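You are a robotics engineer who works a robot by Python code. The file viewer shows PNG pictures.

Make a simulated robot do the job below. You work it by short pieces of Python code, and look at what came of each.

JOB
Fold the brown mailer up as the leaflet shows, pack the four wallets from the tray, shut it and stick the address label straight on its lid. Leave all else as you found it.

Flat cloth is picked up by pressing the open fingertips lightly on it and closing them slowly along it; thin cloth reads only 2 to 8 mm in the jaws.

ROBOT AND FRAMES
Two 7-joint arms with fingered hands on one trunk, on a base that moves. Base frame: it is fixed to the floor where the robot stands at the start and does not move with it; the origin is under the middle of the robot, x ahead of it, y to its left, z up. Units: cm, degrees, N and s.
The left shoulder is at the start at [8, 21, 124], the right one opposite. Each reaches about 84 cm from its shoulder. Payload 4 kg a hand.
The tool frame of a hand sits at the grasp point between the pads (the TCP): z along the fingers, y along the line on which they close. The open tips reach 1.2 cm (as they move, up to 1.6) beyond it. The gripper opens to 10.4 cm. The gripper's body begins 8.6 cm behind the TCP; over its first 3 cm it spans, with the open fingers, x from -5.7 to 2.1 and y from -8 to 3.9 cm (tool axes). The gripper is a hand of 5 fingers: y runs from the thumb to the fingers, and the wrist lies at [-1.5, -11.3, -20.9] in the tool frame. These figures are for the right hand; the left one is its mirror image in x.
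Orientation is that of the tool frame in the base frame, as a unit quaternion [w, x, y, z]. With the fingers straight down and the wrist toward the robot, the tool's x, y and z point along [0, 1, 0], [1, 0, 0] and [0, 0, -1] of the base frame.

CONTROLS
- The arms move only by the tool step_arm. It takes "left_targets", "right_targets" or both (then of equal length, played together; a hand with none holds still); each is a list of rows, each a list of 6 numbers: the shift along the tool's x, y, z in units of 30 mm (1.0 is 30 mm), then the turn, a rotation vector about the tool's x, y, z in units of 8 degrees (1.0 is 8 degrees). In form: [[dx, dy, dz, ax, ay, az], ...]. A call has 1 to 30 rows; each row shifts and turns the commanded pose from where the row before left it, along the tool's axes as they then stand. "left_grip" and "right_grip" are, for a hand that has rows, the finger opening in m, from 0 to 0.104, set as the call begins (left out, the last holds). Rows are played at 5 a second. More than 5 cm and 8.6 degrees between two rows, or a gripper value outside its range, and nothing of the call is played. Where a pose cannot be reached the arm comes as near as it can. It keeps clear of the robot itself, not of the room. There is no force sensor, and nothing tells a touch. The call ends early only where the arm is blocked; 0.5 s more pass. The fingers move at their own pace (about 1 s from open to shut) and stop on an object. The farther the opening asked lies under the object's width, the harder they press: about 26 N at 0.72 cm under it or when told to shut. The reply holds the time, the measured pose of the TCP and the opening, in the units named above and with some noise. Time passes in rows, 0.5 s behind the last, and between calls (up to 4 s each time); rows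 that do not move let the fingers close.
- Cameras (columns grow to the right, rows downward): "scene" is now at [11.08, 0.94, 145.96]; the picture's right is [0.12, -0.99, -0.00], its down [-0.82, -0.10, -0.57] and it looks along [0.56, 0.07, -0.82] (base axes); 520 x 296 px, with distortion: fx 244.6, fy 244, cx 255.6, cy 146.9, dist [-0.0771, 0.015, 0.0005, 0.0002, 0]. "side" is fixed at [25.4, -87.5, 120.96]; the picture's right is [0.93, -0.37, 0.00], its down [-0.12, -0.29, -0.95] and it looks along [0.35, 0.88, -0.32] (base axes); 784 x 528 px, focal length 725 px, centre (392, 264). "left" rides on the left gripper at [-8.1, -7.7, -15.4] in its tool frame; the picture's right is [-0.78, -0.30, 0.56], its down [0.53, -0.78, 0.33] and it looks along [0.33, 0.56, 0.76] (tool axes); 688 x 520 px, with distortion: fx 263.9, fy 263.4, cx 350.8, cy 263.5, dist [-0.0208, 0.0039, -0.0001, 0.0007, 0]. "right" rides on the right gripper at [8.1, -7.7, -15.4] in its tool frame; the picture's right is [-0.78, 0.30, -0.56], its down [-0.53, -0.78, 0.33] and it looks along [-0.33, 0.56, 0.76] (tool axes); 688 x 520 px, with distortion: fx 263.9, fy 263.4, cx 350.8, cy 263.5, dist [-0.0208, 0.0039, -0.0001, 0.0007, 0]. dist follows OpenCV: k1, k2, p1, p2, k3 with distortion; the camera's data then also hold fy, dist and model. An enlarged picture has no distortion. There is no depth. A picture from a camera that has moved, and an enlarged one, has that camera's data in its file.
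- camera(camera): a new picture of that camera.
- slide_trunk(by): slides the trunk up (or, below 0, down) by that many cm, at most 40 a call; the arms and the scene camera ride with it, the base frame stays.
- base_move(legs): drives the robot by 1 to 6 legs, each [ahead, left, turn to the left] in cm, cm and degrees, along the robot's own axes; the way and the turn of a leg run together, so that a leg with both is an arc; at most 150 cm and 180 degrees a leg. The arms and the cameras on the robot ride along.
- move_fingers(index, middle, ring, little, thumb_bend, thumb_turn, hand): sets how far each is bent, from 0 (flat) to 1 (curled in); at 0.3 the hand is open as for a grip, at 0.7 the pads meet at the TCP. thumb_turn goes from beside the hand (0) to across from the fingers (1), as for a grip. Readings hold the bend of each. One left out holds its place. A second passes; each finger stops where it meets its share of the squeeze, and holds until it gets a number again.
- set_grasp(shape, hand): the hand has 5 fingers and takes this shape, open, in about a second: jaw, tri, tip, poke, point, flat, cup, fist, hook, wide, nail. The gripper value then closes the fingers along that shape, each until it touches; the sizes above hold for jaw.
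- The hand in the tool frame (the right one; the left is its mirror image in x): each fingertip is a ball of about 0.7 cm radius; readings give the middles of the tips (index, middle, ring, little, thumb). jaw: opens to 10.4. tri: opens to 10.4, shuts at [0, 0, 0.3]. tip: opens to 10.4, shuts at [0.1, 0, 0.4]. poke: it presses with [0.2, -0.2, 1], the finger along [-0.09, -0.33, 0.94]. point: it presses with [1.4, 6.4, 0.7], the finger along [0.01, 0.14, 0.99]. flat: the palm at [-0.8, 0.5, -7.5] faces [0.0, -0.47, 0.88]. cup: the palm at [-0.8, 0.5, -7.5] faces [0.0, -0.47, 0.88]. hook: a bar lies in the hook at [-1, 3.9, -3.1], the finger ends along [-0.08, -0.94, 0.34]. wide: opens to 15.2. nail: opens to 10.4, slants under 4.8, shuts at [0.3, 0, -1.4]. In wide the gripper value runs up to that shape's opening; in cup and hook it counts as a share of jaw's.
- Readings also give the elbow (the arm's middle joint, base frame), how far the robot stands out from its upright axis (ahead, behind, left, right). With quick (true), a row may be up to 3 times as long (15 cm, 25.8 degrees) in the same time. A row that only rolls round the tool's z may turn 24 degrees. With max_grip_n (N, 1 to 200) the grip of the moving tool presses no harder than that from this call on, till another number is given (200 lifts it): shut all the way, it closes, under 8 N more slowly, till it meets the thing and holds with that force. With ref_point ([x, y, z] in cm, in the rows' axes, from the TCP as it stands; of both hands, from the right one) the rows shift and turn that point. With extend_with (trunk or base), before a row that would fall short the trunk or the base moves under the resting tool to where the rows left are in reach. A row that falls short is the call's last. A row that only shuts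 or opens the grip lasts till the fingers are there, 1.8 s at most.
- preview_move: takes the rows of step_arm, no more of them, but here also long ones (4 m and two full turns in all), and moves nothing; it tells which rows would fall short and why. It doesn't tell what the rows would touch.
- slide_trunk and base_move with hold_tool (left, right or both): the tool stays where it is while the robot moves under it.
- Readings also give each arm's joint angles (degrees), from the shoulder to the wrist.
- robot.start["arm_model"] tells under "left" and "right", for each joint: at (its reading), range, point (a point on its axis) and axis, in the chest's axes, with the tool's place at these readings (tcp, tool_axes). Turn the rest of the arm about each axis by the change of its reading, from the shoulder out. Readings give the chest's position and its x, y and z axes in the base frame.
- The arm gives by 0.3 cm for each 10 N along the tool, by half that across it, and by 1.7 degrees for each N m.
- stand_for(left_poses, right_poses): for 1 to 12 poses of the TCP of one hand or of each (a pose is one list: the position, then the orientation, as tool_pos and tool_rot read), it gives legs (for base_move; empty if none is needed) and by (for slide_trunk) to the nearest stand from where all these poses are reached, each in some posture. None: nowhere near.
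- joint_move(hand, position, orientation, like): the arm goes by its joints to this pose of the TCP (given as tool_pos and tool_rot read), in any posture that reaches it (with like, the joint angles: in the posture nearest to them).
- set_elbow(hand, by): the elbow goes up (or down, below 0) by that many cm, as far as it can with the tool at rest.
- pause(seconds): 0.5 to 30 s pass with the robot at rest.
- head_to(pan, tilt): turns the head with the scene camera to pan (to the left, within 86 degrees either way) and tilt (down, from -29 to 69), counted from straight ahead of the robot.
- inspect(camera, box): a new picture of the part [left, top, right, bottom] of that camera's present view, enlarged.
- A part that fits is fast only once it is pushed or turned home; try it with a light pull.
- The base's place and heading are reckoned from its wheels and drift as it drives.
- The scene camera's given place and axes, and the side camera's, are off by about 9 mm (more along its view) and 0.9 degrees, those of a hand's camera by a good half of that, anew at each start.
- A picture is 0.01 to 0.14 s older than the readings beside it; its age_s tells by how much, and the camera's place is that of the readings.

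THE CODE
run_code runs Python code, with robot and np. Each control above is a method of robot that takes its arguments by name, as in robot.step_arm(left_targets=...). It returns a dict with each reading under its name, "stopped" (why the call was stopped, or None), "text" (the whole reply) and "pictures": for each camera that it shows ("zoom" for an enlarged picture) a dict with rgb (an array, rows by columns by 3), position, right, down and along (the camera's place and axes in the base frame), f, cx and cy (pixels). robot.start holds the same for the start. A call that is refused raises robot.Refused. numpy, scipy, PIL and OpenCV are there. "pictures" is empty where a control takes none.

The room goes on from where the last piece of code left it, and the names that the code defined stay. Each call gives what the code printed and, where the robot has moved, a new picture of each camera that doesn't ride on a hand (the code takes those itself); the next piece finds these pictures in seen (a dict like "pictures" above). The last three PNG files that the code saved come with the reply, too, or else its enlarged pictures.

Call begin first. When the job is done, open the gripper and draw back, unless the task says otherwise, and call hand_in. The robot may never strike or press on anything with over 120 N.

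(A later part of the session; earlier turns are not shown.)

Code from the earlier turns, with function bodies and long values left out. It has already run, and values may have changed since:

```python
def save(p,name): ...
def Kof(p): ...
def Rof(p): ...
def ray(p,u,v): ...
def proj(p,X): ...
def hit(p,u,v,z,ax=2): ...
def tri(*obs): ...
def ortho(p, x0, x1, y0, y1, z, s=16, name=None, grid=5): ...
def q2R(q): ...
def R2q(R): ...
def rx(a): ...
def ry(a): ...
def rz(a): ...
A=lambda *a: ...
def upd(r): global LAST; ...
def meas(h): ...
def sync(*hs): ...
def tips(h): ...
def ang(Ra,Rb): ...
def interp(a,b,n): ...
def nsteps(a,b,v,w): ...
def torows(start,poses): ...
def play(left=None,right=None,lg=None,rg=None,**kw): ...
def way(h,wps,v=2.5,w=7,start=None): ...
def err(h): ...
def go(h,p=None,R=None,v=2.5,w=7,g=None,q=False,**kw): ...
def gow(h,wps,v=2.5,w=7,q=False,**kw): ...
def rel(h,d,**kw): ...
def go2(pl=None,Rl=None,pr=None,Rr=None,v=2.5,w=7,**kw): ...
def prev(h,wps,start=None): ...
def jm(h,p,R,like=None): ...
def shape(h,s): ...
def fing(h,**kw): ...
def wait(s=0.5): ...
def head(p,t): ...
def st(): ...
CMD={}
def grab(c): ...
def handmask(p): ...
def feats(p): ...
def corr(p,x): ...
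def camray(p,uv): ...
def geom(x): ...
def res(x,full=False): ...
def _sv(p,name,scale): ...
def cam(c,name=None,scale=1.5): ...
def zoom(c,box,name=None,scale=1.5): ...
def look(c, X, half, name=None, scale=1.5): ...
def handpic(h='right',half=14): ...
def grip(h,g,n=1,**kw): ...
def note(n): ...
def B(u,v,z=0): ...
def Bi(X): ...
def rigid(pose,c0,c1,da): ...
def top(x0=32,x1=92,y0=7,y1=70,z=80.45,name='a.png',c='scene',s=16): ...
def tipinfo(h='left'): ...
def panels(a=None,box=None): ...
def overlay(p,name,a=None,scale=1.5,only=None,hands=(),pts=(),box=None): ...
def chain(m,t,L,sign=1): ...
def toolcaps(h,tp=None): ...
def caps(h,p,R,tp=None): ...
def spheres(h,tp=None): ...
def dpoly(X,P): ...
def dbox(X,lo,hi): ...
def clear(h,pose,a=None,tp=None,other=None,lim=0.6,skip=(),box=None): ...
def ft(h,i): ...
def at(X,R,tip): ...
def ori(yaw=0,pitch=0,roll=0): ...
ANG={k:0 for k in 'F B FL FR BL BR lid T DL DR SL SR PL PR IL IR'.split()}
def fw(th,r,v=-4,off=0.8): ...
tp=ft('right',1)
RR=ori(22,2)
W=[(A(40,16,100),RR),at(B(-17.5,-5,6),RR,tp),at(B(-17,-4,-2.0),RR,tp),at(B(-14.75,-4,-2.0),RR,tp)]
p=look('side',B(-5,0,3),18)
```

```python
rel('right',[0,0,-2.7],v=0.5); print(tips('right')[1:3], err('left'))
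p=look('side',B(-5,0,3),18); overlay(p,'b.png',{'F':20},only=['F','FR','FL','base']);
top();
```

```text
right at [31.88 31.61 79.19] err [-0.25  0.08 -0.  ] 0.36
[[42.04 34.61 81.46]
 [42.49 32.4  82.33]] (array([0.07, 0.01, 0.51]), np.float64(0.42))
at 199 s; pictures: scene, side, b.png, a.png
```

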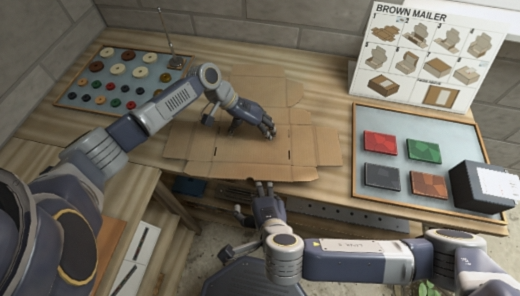

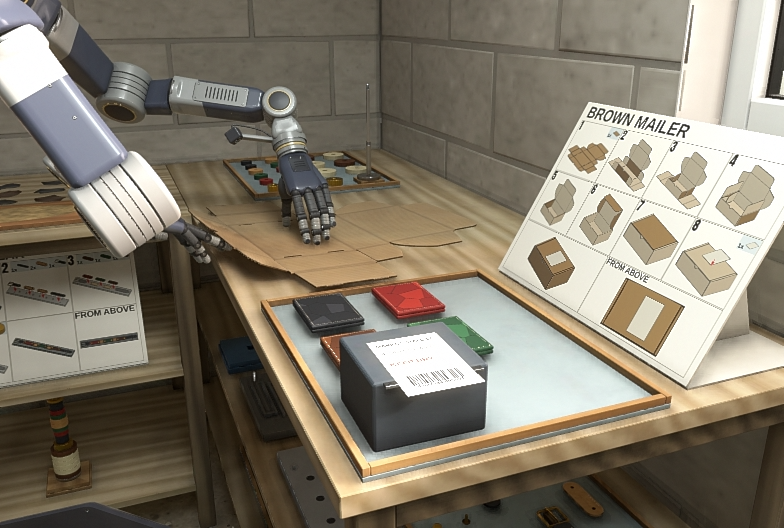

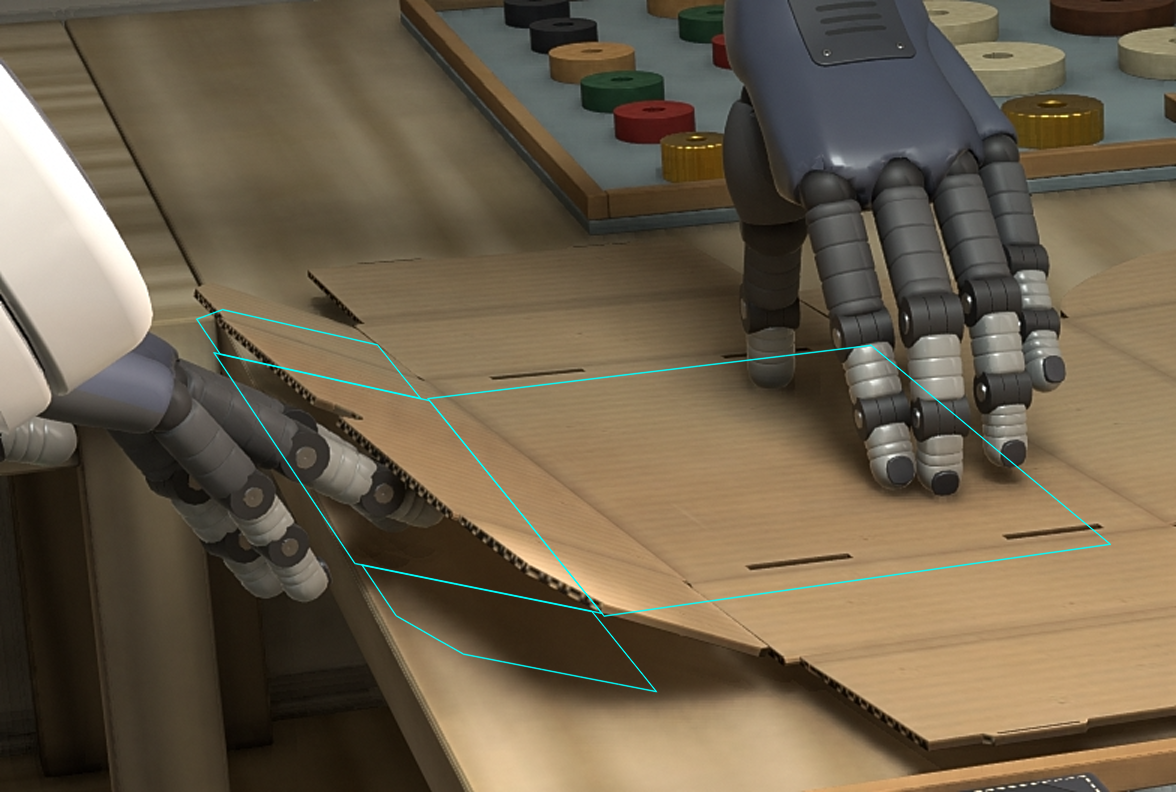

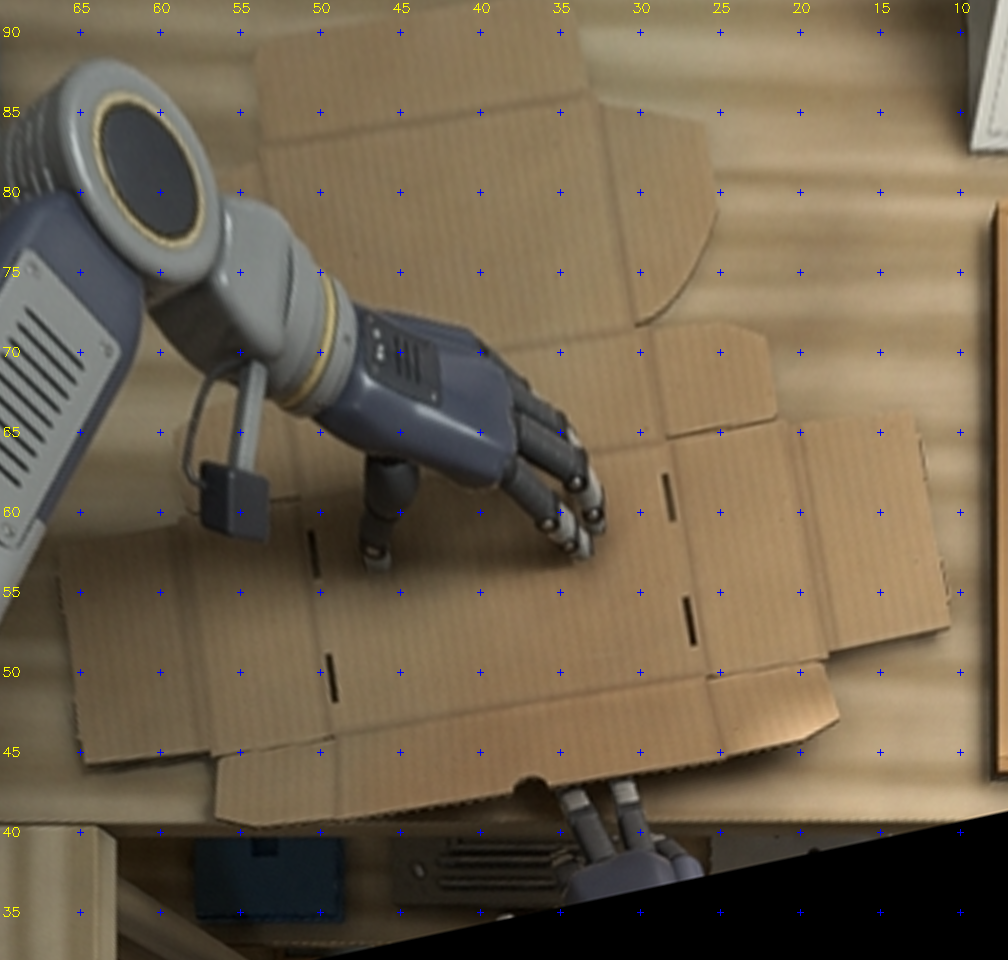

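```python
rel('left',[0,0,1.5],v=0.5,q=True)
rel('right',[-0.8,0,0],v=0.4,q=True)
rel('left',[-3,14,8],q=True)
p=look('side',B(-5,0,3),20,'b.png')
top(); print(tips('right')[1:3])
```

```text
[[41.31 34.58 81.62]
 [41.25 32.11 82.11]]
at 204 s; pictures: scene, side, b.png, a.png
```

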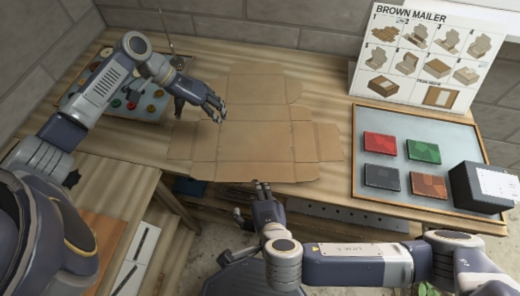

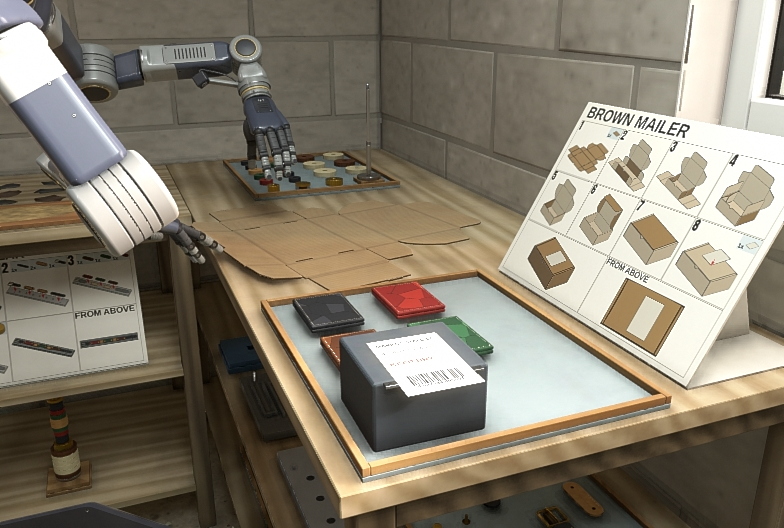

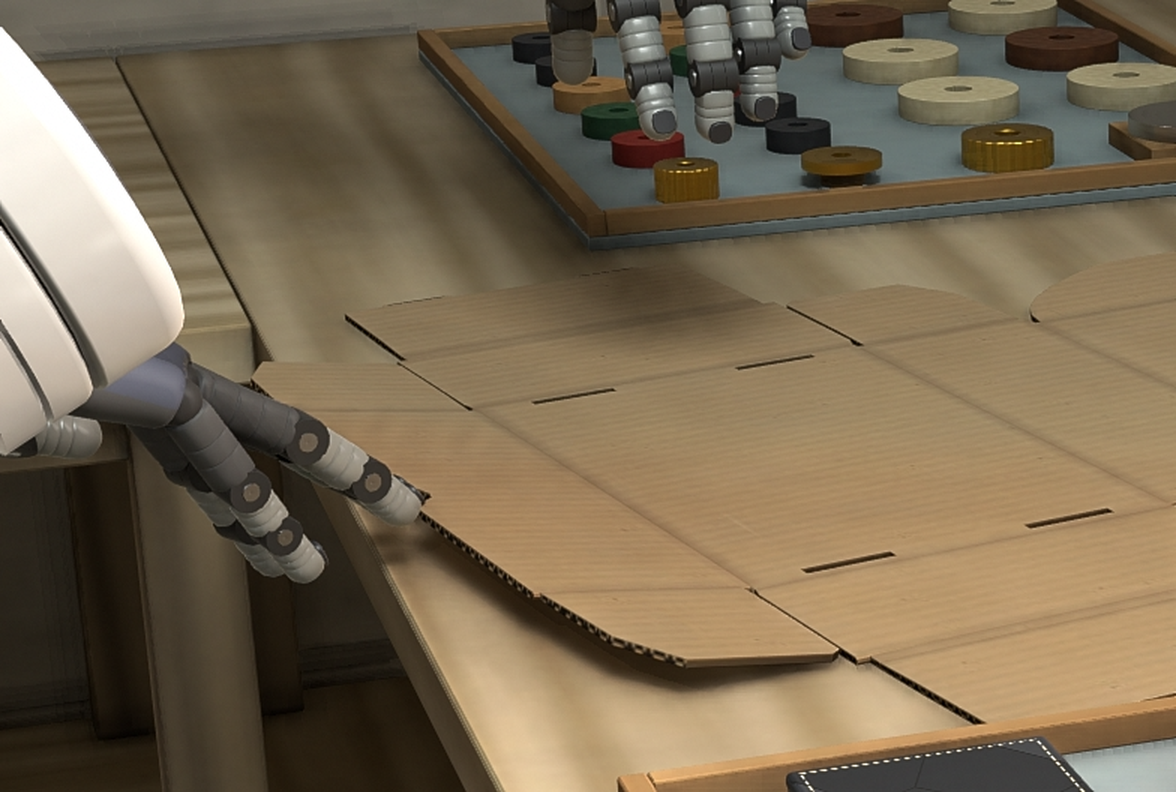

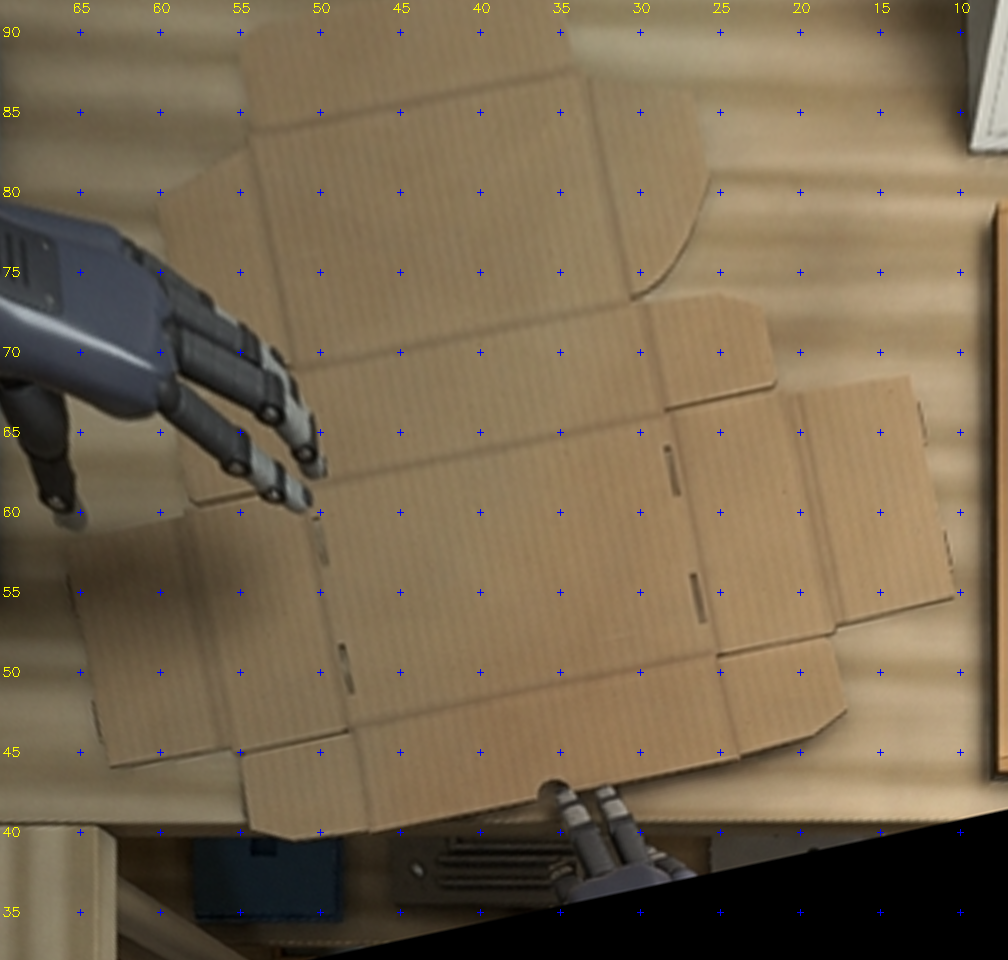

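```python
BOX={'c':A(56.4,38.2,80.3),'a':11.3}; ANG['F']=9
def oriB(yaw=0,pitch=0,roll=0): return ori(yaw+BOX['a'],pitch,roll)
def mind(h,pose,names,a=None,tp=None,parts=None):
    N,P,Rr=spheres(h,tp); X=pose[0]+P@pose[1].T; pn=panels(a)
    m=np.ones(len(N),bool) if parts is None else np.array([n[:2] in parts for n in N])
    return min((dpoly(X[m],pn[n])-Rr[m]-0.08).min() for n in names)
def touch(h,pose,n,names,a=None,tp=None,gap=0,far=3.0,parts=None):
    # come from 'far' along n until the hand touches the panels
    s=far
    for i in range(60):
        d=mind(h,(pose[0]+n*s,pose[1]),names,a,tp,parts)-gap
        if d<0.02 or s<-3: break
        s-=d
    return (pose[0]+n*s,pose[1])
shape('left','tip'); print(LAST['left_fingertips'])
RL=oriB(-90)
gow('left',[(B(-4.6,0.5,8),RL),(B(-4.6,0.5,1.8),RL)])
go('left',B(-4.6,0.5,0.55),v=0.4); print(tips('left')[[0,4]])
RR=oriB(18,6); tp=ft('right',1)
def fn(th): t=np.radians(th); return rz(BOX['a'])@A(-np.sin(t),0,-np.cos(t))
W=[at(B(-17,-3.5,1.5),RR,tp),at(B(-16.5,-3.5,0.85),RR,tp),at(B(-14.3,-3.5,0.85),RR,tp)]
print(prev('right',W).split('\n')[0])
for w in W: print(clear('right',w,other=CMD['left']))
gow('right',W[:2],v=1); print(Bi(tips('right')))
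p=look('side',B(-8,-3,3),16); overlay(p,'b.png',only=['F','FR','FL','base']);
```

```text
[[-0.07, 5.8, 0.15], [0.91, -0.26, -4.59], [2.53, -0.74, -5.3], [3.75, -0.84, -5.64], [-0.1, -5.92, 0.07]]
left at [51.67 37.58 82.14] err [-0.12 -0.21  0.04] 0.26
left at [51.59 37.73 81.03] err [-0.2  -0.06  0.18] 0.23
[[52.72 31.85 80.81]
 [50.38 43.7  80.95]]
every row is in reach

md3/table:0.1
md3/F:-0.7 rg3/F:-0.7 lt3/table:-0.3 md2/F:0.4
right at [31.13 27.5  78.38] err [-0.21  0.08  0.24] 0.38
[[-20.21  -2.61  -0.77]
 [-16.68  -3.36   1.02]
 [-16.94  -5.84   1.44]
 [-20.33  -8.03   0.46]
 [-25.73   0.61   2.78]]
at 211 s; pictures: scene, side, b.png
```

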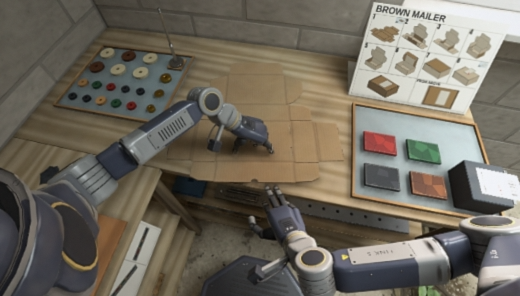

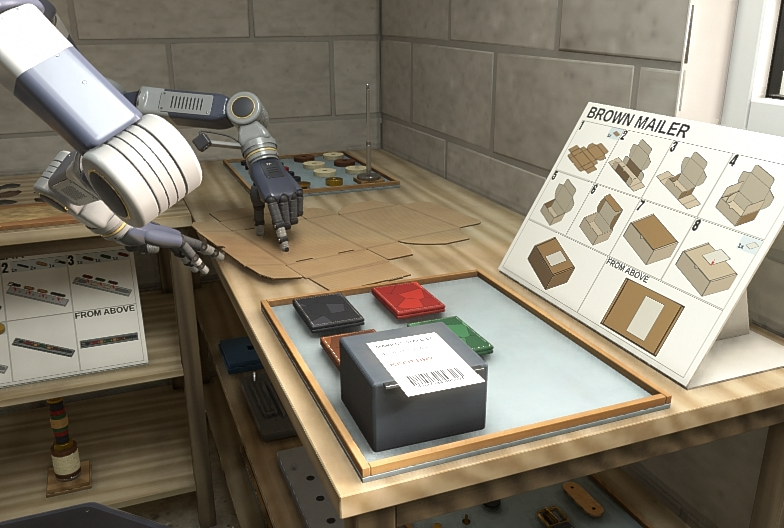

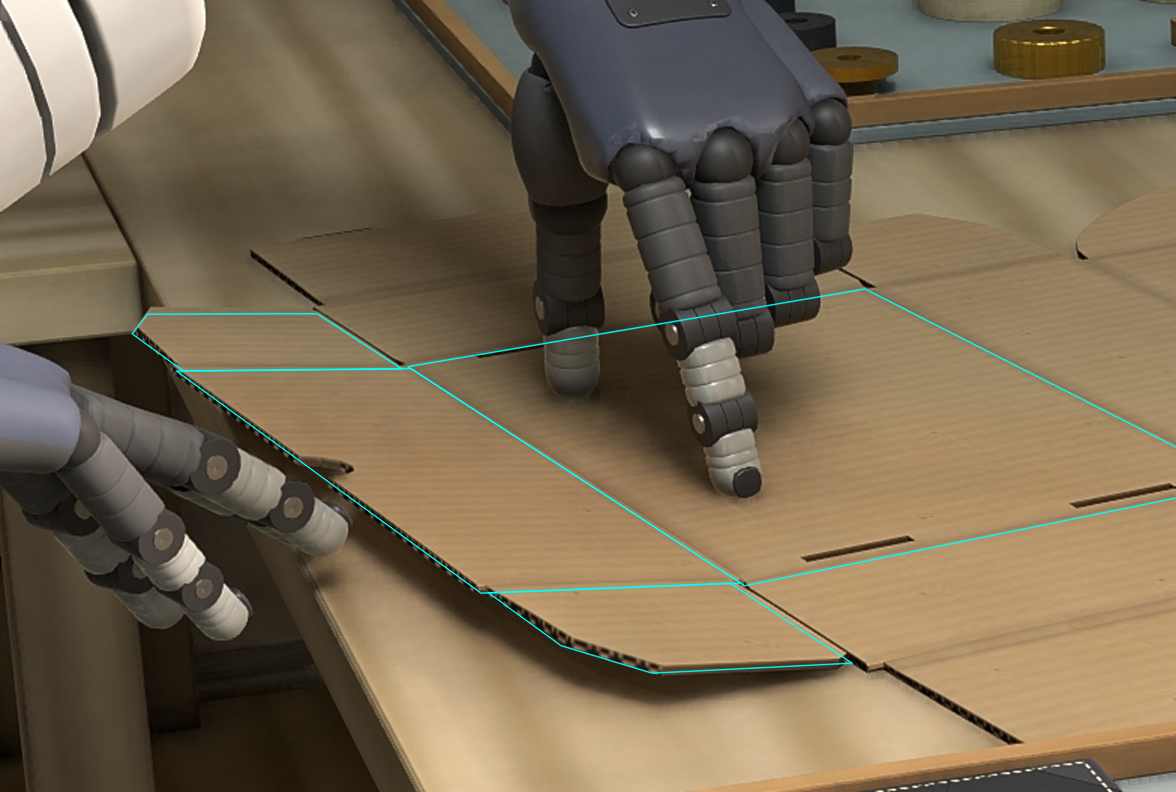

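```python
ANG['F']=10.5
go('left',B(-4.6,0.5,0.25),v=0.4)
fing('right',little=0.0,index=0.12); 
RR=oriB(18,6,10); tp=ft('right',1)
W=[at(B(-16.5,-3.5,0.55),RR,tp),at(B(-14.6,-3.5,0.55),RR,tp)]
P=[touch('right',at(fw(th,r,-3.5),RR,tp),fn(th),['F'],{'F':th}) for th,r in [(18,6.7),(28,6.5),(36,6.3),(45,6.0)]]
for w in W+P: print(Bi(w[0]+w[1]@tp),clear('right',w,other=CMD['left'],skip=['F']))
gow('right',W[:1],v=1); print(Bi(tips('right'))[:4].ravel())
gow('right',W[1:],v=0.4); print(Bi(tips('right'))[:4].ravel())
p=look('side',B(-8,-3,3),16); overlay(p,'a.png',only=['F','FR','FL','base']);
```

```text
left at [51.7  37.55 81.15] err [-0.09 -0.24  0.6 ] 0.7
[-16.5   -3.5    0.55] md3/table:-0.2
[-14.6   -3.5    0.55] lt3/table:-0.6
[-14.37  -3.5    1.08] lt3/table:-0
[-13.88  -3.5    2.22] 
[-13.31  -3.5    3.  ] 
[-12.48  -3.5    3.74] 
right at [31.09 27.94 78.29] err [-0.08  0.26  0.23] 0.3
[-19.31  -1.92   0.14 -16.54  -3.2    0.79 -16.74  -5.71   0.79 -18.22  -8.36   1.16]
right at [32.75 28.07 78.15] err [-0.28  0.01  0.09] 0.27
[-17.66  -2.12   0.   -14.78  -3.37   0.97 -14.94  -5.74   0.66 -16.28  -8.55   1.37]
at 218 s; pictures: scene, side, a.png
```

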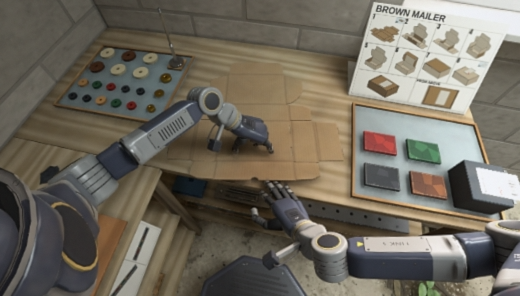

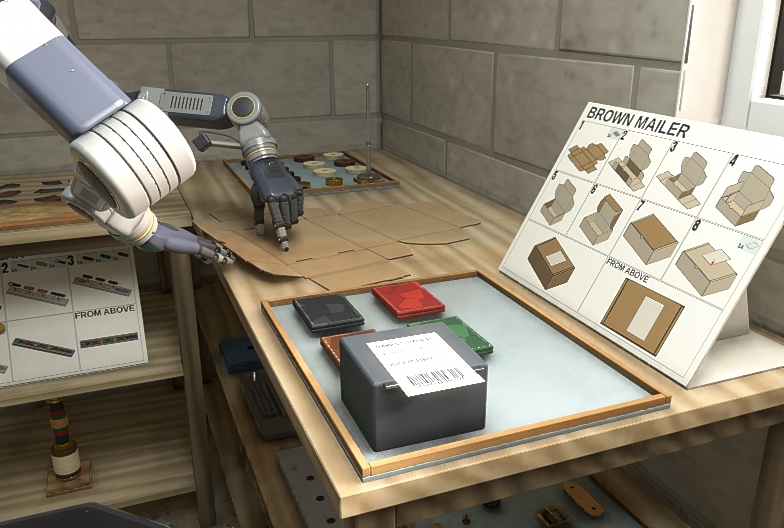

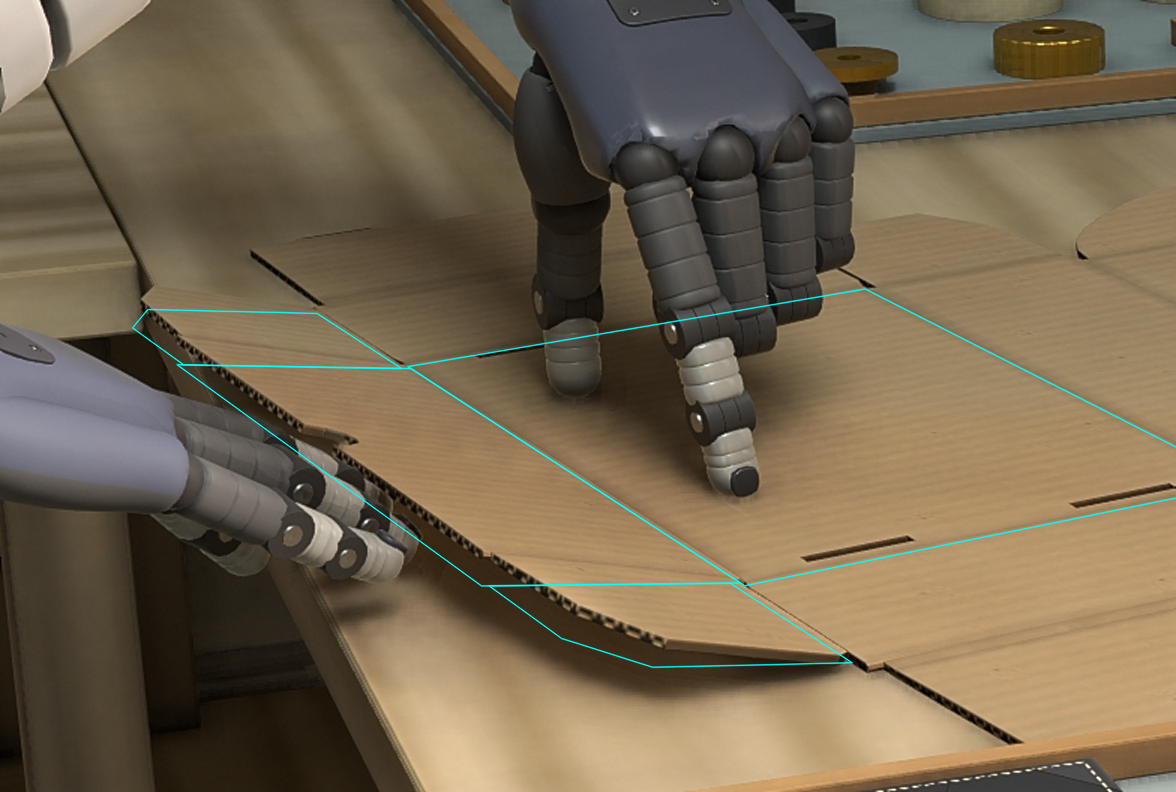

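```python
tp=ft('right',1)
P=[touch('right',at(fw(th,r,-3.5),RR,tp),fn(th),['F'],{'F':th}) for th,r in [(22,6.6),(30,6.4),(38,6.2),(46,6.0)]]
gow('right',P,v=0.5); print(Bi(tips('right'))[1:3].ravel(),err('left'))
p=look('side',B(-8,-3,3),16); overlay(p,'a.png',{'F':46},only=['F','FR','FL','base']);
```

```text
right at [34.76 28.38 81.01] err [-0.26 -0.05  0.05] 0.53
[-12.84  -3.42   3.63 -12.87  -5.76   3.6 ] (array([ 0.01, -0.18,  0.74]), np.float64(0.89))
at 223 s; pictures: scene, side, a.png
```

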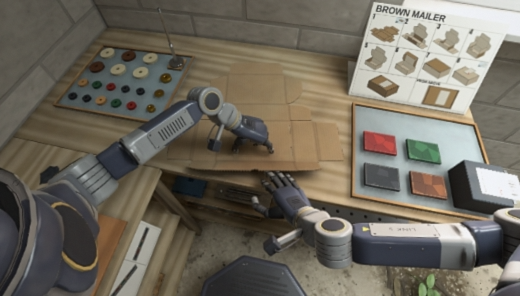

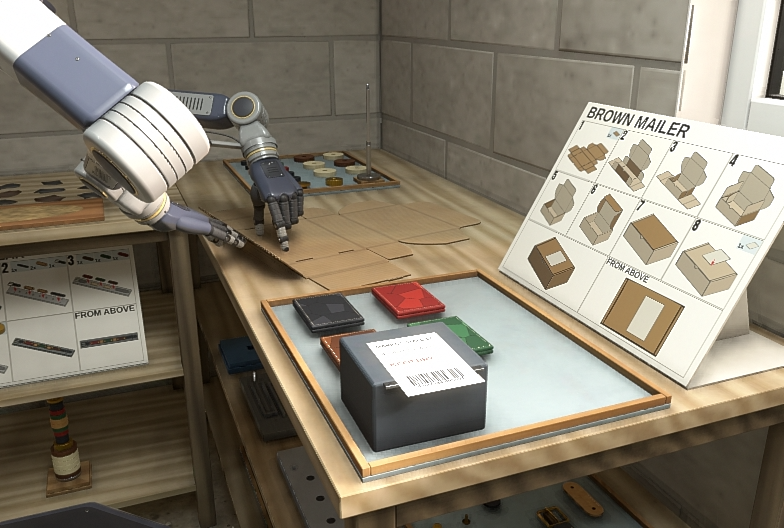

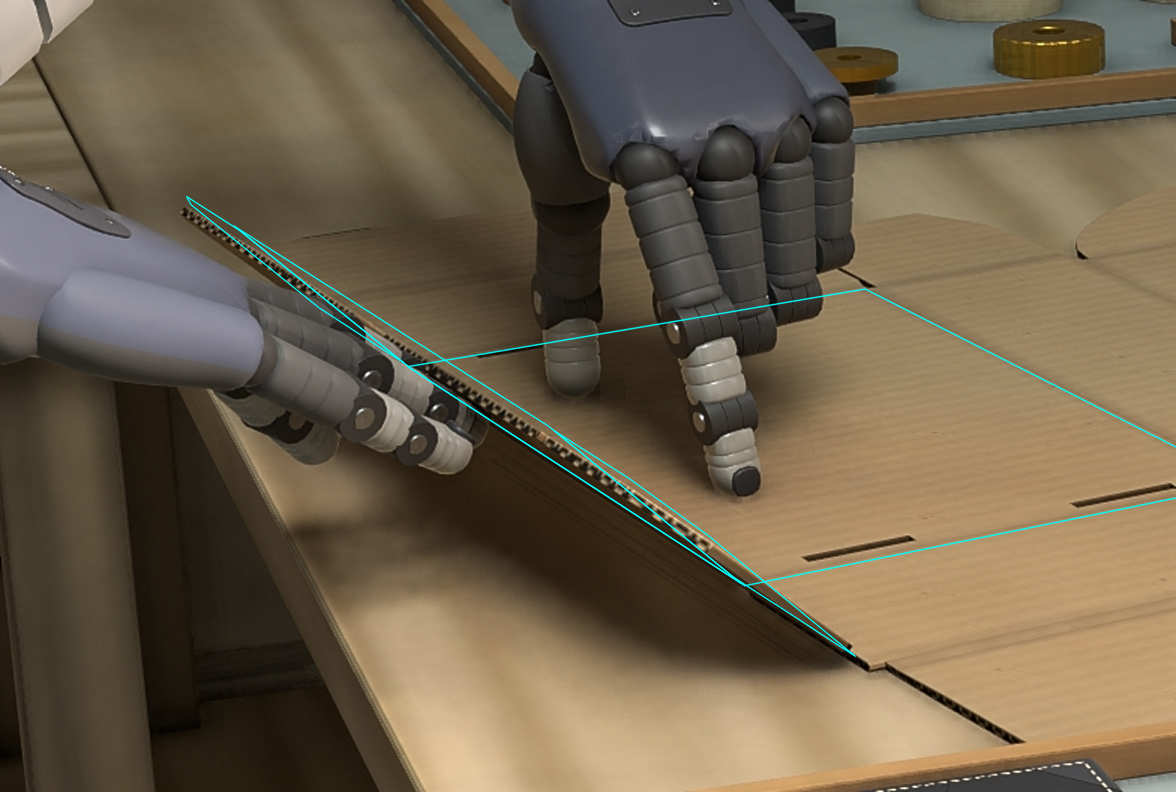

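```python
def fpath(lst,v=-3.5): return [touch('right',at(fw(th,r,v),RR,tp),fn(th),['F'],{'F':th}) for th,r in lst]
P=fpath([(55,5.9),(65,5.8),(75,5.8),(85,5.8),(98,5.8)])
print(clear('right',P[-1],{'F':98},other=CMD['left'])); print(clear('left',CMD['left'],{'F':98}))
gow('right',P,v=0.6); print(Bi(tips('right'))[1:3].ravel(),err('left'))
p=look('side',B(-8,-3,3),16); overlay(p,'a.png',{'F':98},only=['F','FR','FL','base']);
gow('right',fpath([(85,5.8),(70,5.8),(55,5.8),(40,5.8)]),v=0.8); wait(1)
p=look('side',B(-8,-3,3),16); overlay(p,'b.png',{'F':70},only=['F','FR','FL','base']);
```

```text
md3/F:-0 rg3/F:0 md3/other ix1:0.5
ix3/table:-0.8 th3/base:-0.8 ix3/base:-0.6 ix1/F:-0 palm/F:0.2 th1/F:0.2
right at [39.47 29.37 83.21] err [-0.4  -0.03  0.1 ] 0.2
[-8.1  -3.29  5.85 -8.29 -5.81  5.71] (array([ 0.05, -0.2 ,  0.75]), np.float64(0.93))
right at [34.67 28.46 80.32] err [-0.14  0.07  0.02] 0.15
at 232 s; pictures: scene, side, a.png, b.png
```

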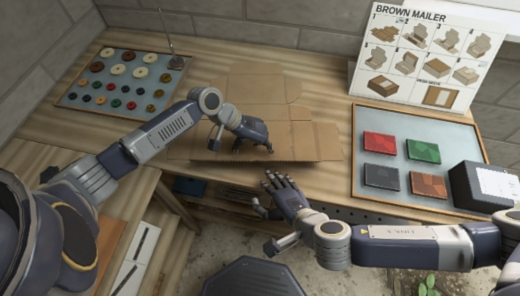

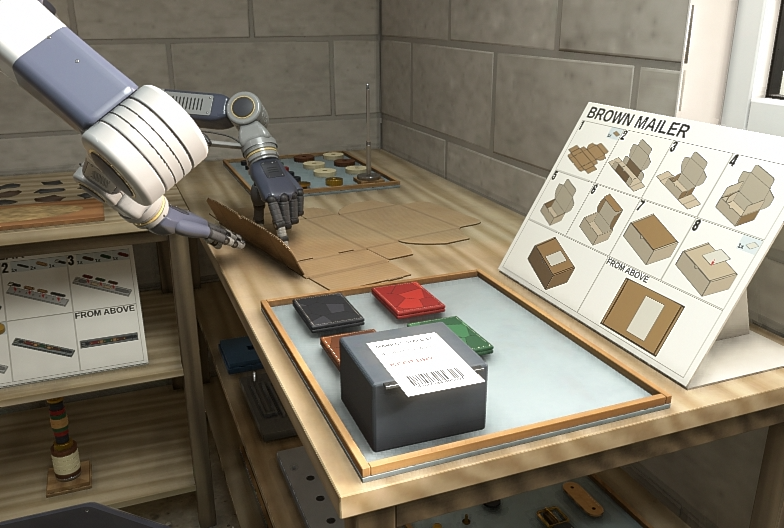

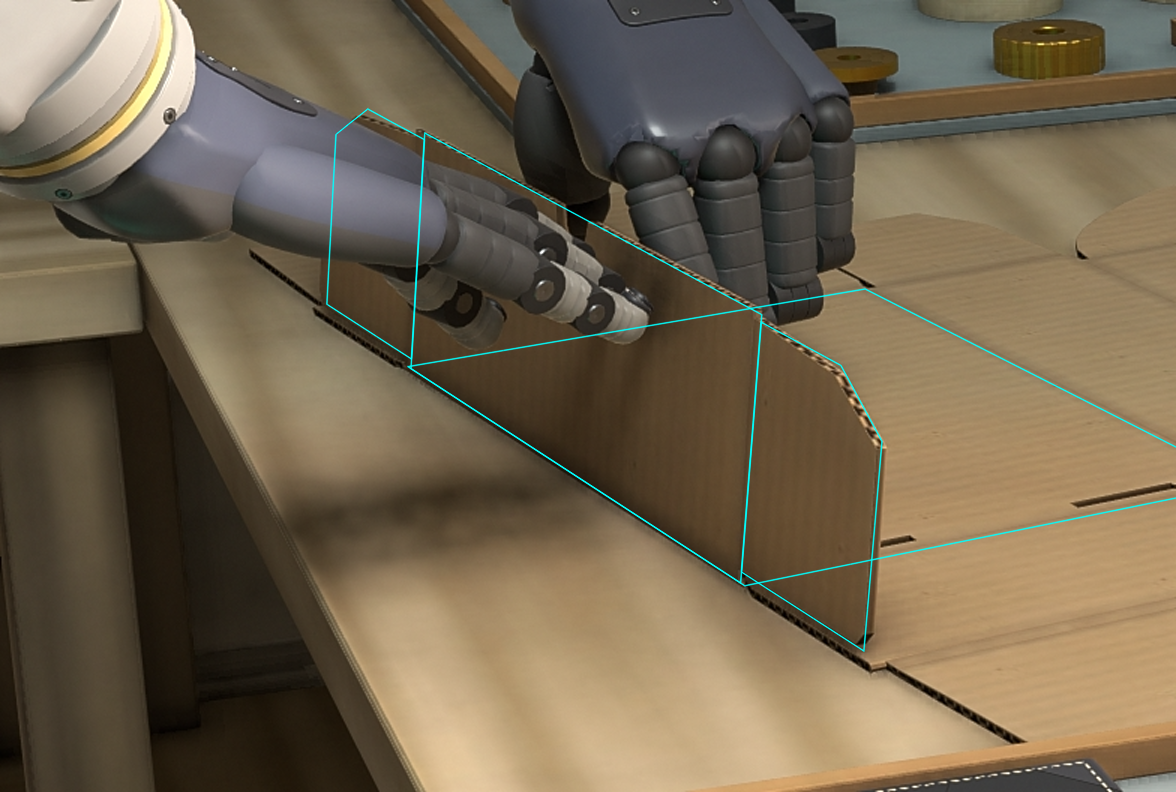

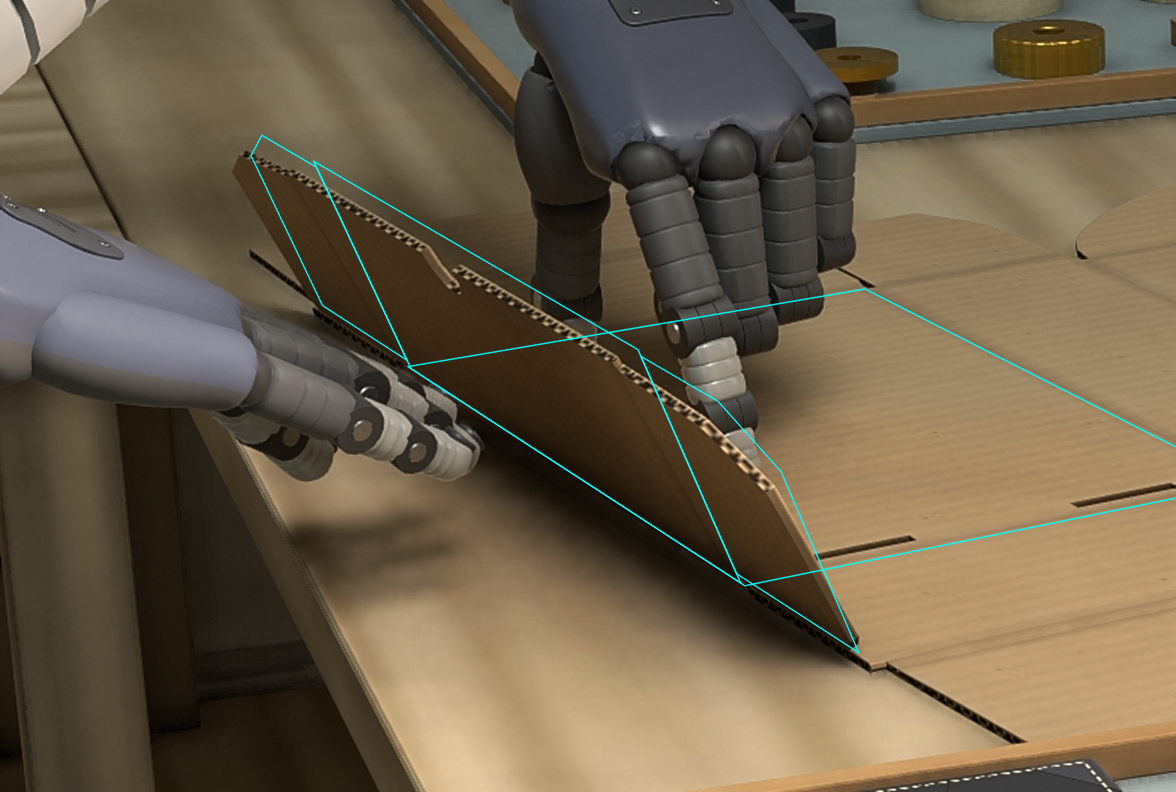

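```python
ANG['F']=65
rel('left',[0,0,2.2],v=0.7,q=True)
gow('left',[(B(1.0,0.5,2.4),None)],q=True); go('left',B(1.0,0.5,0.4),v=0.4)
p=look('side',B(-8,-3,3),16); overlay(p,'a.png',only=['F','FR','FL','base']);
RR=oriB(18,6,10)
P=fpath([(60,5.8),(70,5.8),(80,5.8),(90,5.8),(100,5.8),(110,5.8),(123,5.8)])
print(clear('right',P[-1],{'F':123},other=CMD['left'])); print(clear('left',CMD['left'],{'F':130}))
gow('right',P,v=0.6); print(Bi(tips('right'))[1:3].ravel(),err('left'))
p=look('side',B(-8,-3,3),16); overlay(p,'b.png',{'F':122},only=['F','FR','FL','base']);
gow('right',fpath([(110,5.8),(95,5.8),(80,5.8),(65,5.8)]),v=0.8); wait(1)
p=look('side',B(-8,-3,3),16); overlay(p,'c.png',{'F':85},only=['F','FR','FL','base']);
```

```text
left at [57.28 38.71 81.07] err [-0.   -0.18  0.37] 0.12
md3/F:-0 rg3/F:0.2 md3/other ix1:3.6
ix3/base:-0.7 th3/base:-0.6 ix3/table:-0.5
right at [41.89 30.   82.72] err [-0.21  0.15  0.09] 0.36
[-5.42 -3.3   5.3  -5.66 -5.73  5.27] (array([ 0.14, -0.23,  0.55]), np.float64(0.62))
right at [36.6  28.86 82.37] err [-0.11  0.09  0.14] 0.2
at 248 s; pictures: scene, side, a.png, b.png, c.png
```

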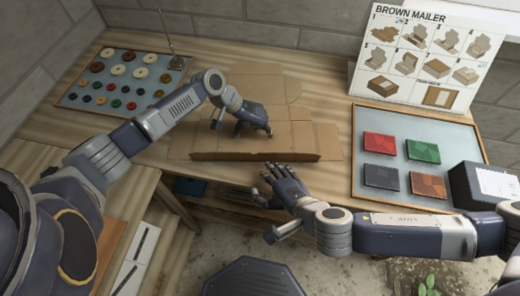

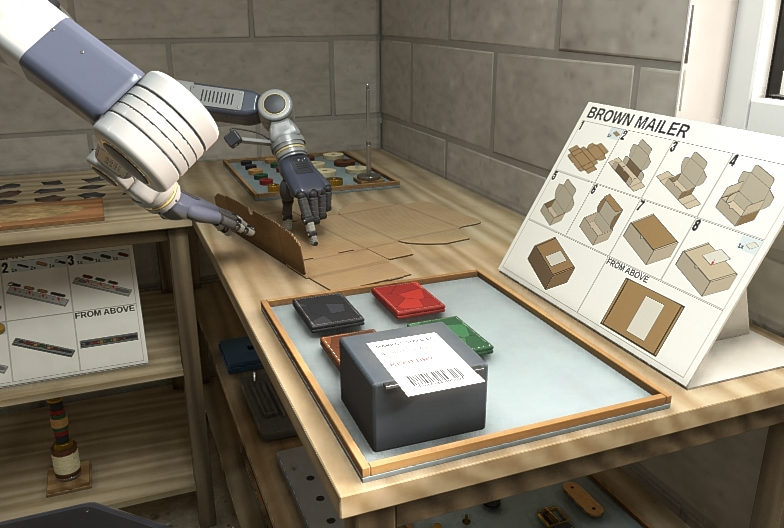

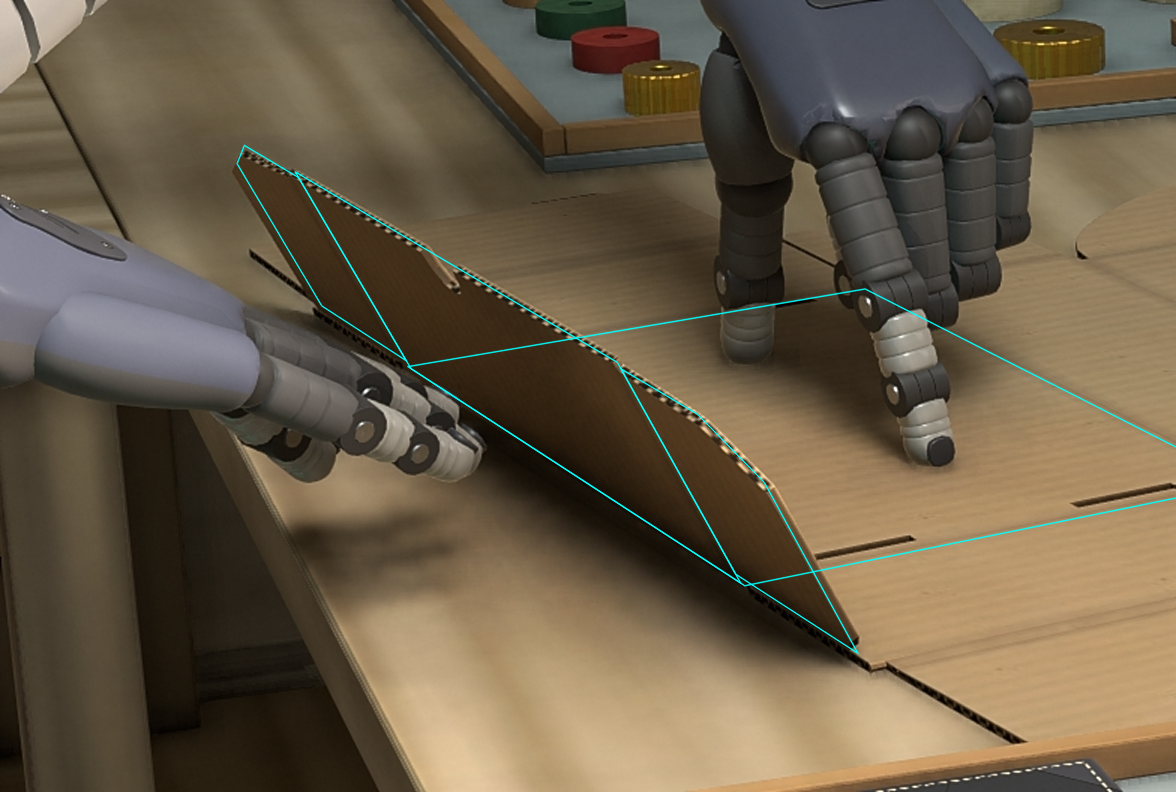

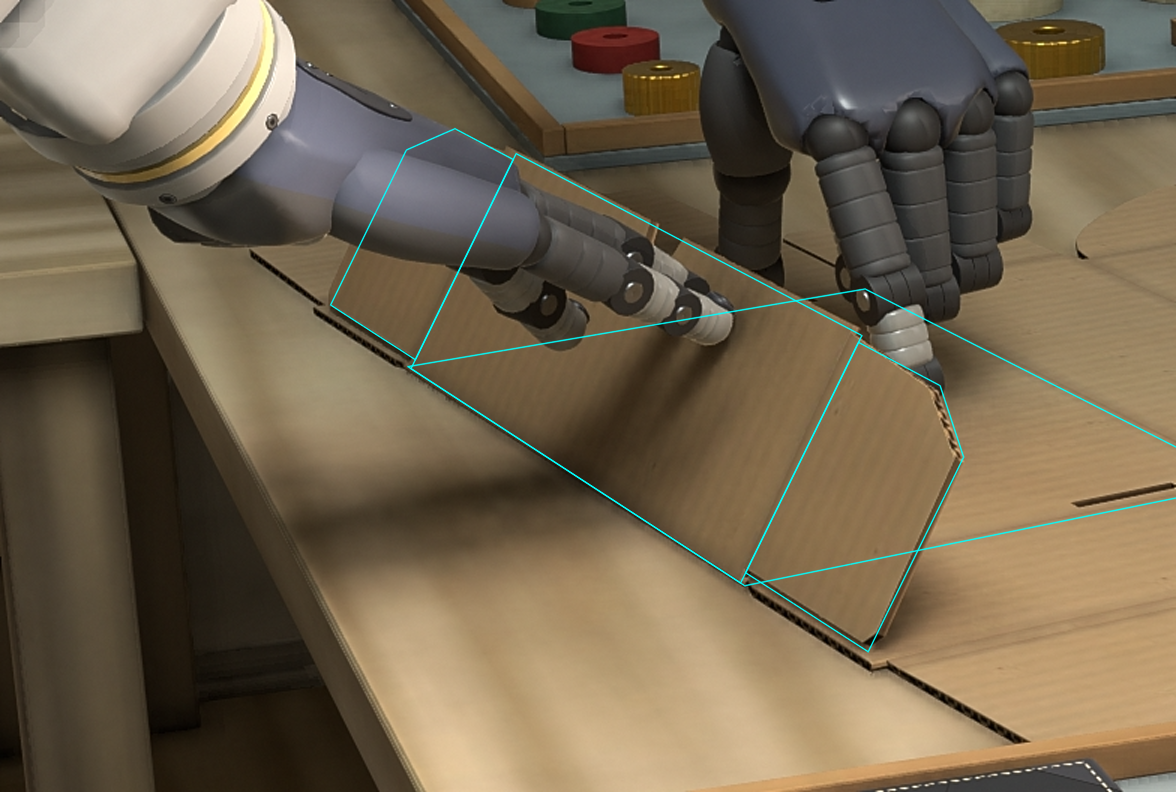

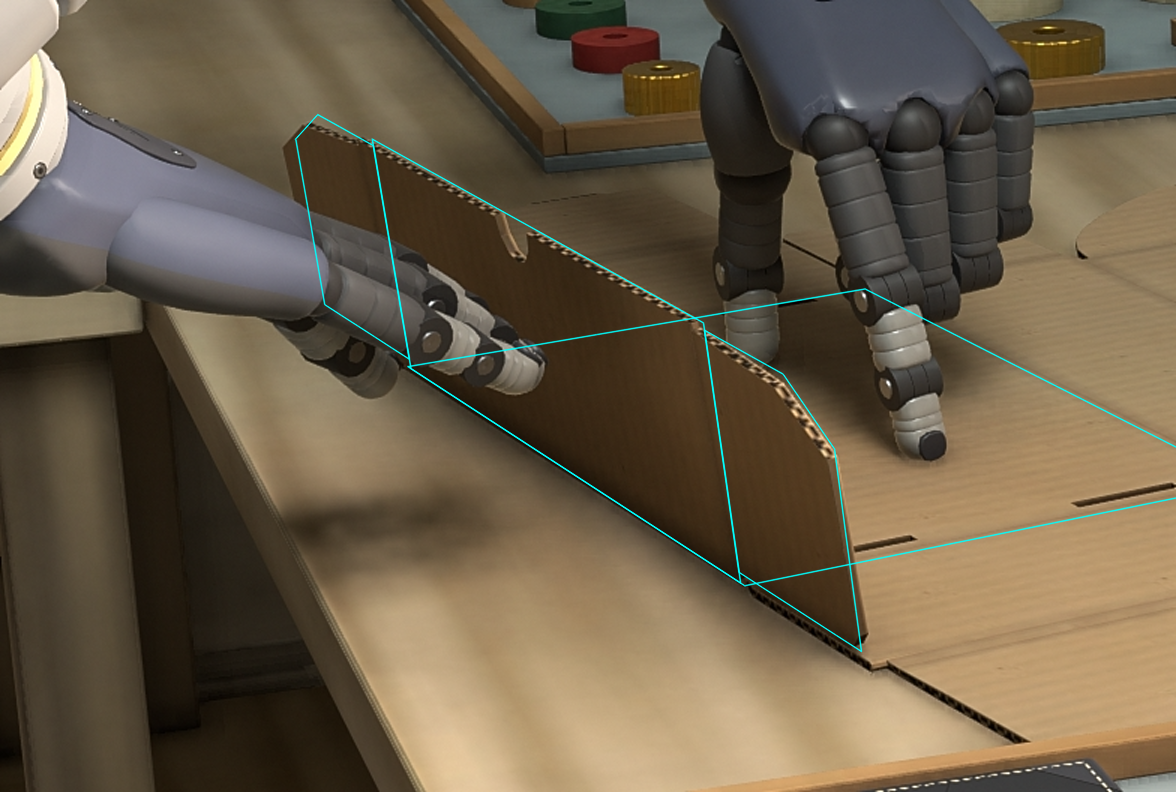

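```python
P=fpath([(80,5.8),(90,5.8),(100,5.8),(110,5.8),(120,5.8),(129,5.8)])
gow('right',P,v=0.6); print(Bi(tips('right'))[1:3].ravel(),err('left'))
gow('right',fpath([(115,5.8),(100,5.8),(85,5.8),(70,5.8)]),v=0.8)
gow('right',[(CMD['right'][0]+A(-2,-4,8),None),(A(45,14,98),ori(50,5))])
ANG['F']=88
p=look('side',B(-8,-3,3),16); overlay(p,'c.png',only=['F','FR','FL','base']); st()
```

```text
right at [42.5  29.93 82.76] err [-0.13 -0.02  0.4 ] 0.74
[-4.91 -3.32  5.5  -5.11 -5.93  5.41] (array([ 0.22, -0.02,  0.43]), np.float64(0.23))
right at [36.95 28.83 82.65] err [-0.2  -0.03  0.17] 0.2
right at [44.99 14.32 98.31] err [-0.01  0.32  0.31] 0.35
left [57.42 38.67 81.36] err [ 0.14 -0.22  0.66] 0.73 J [35.0, 50.4, -75.5, 60.8, 83.3, -62.4, -66.0] elb [29.75, 63.61, 105.16] w 8.51 tip
right [44.99 14.32 98.31] err [-0.01  0.32  0.31] 0.35 J [69.0, 83.9, -102.6, 120.0, 75.7, -40.6, 4.0] elb [20.72, -21.49, 121.79] w 5.86 fingers
base [4.36, 28.16, 0.1] chest [4.29, 28.12, 124.7] out [59.9, 27.0, 43.1, 56.2] t 259.6
at 260 s; pictures: scene, side, c.png
```

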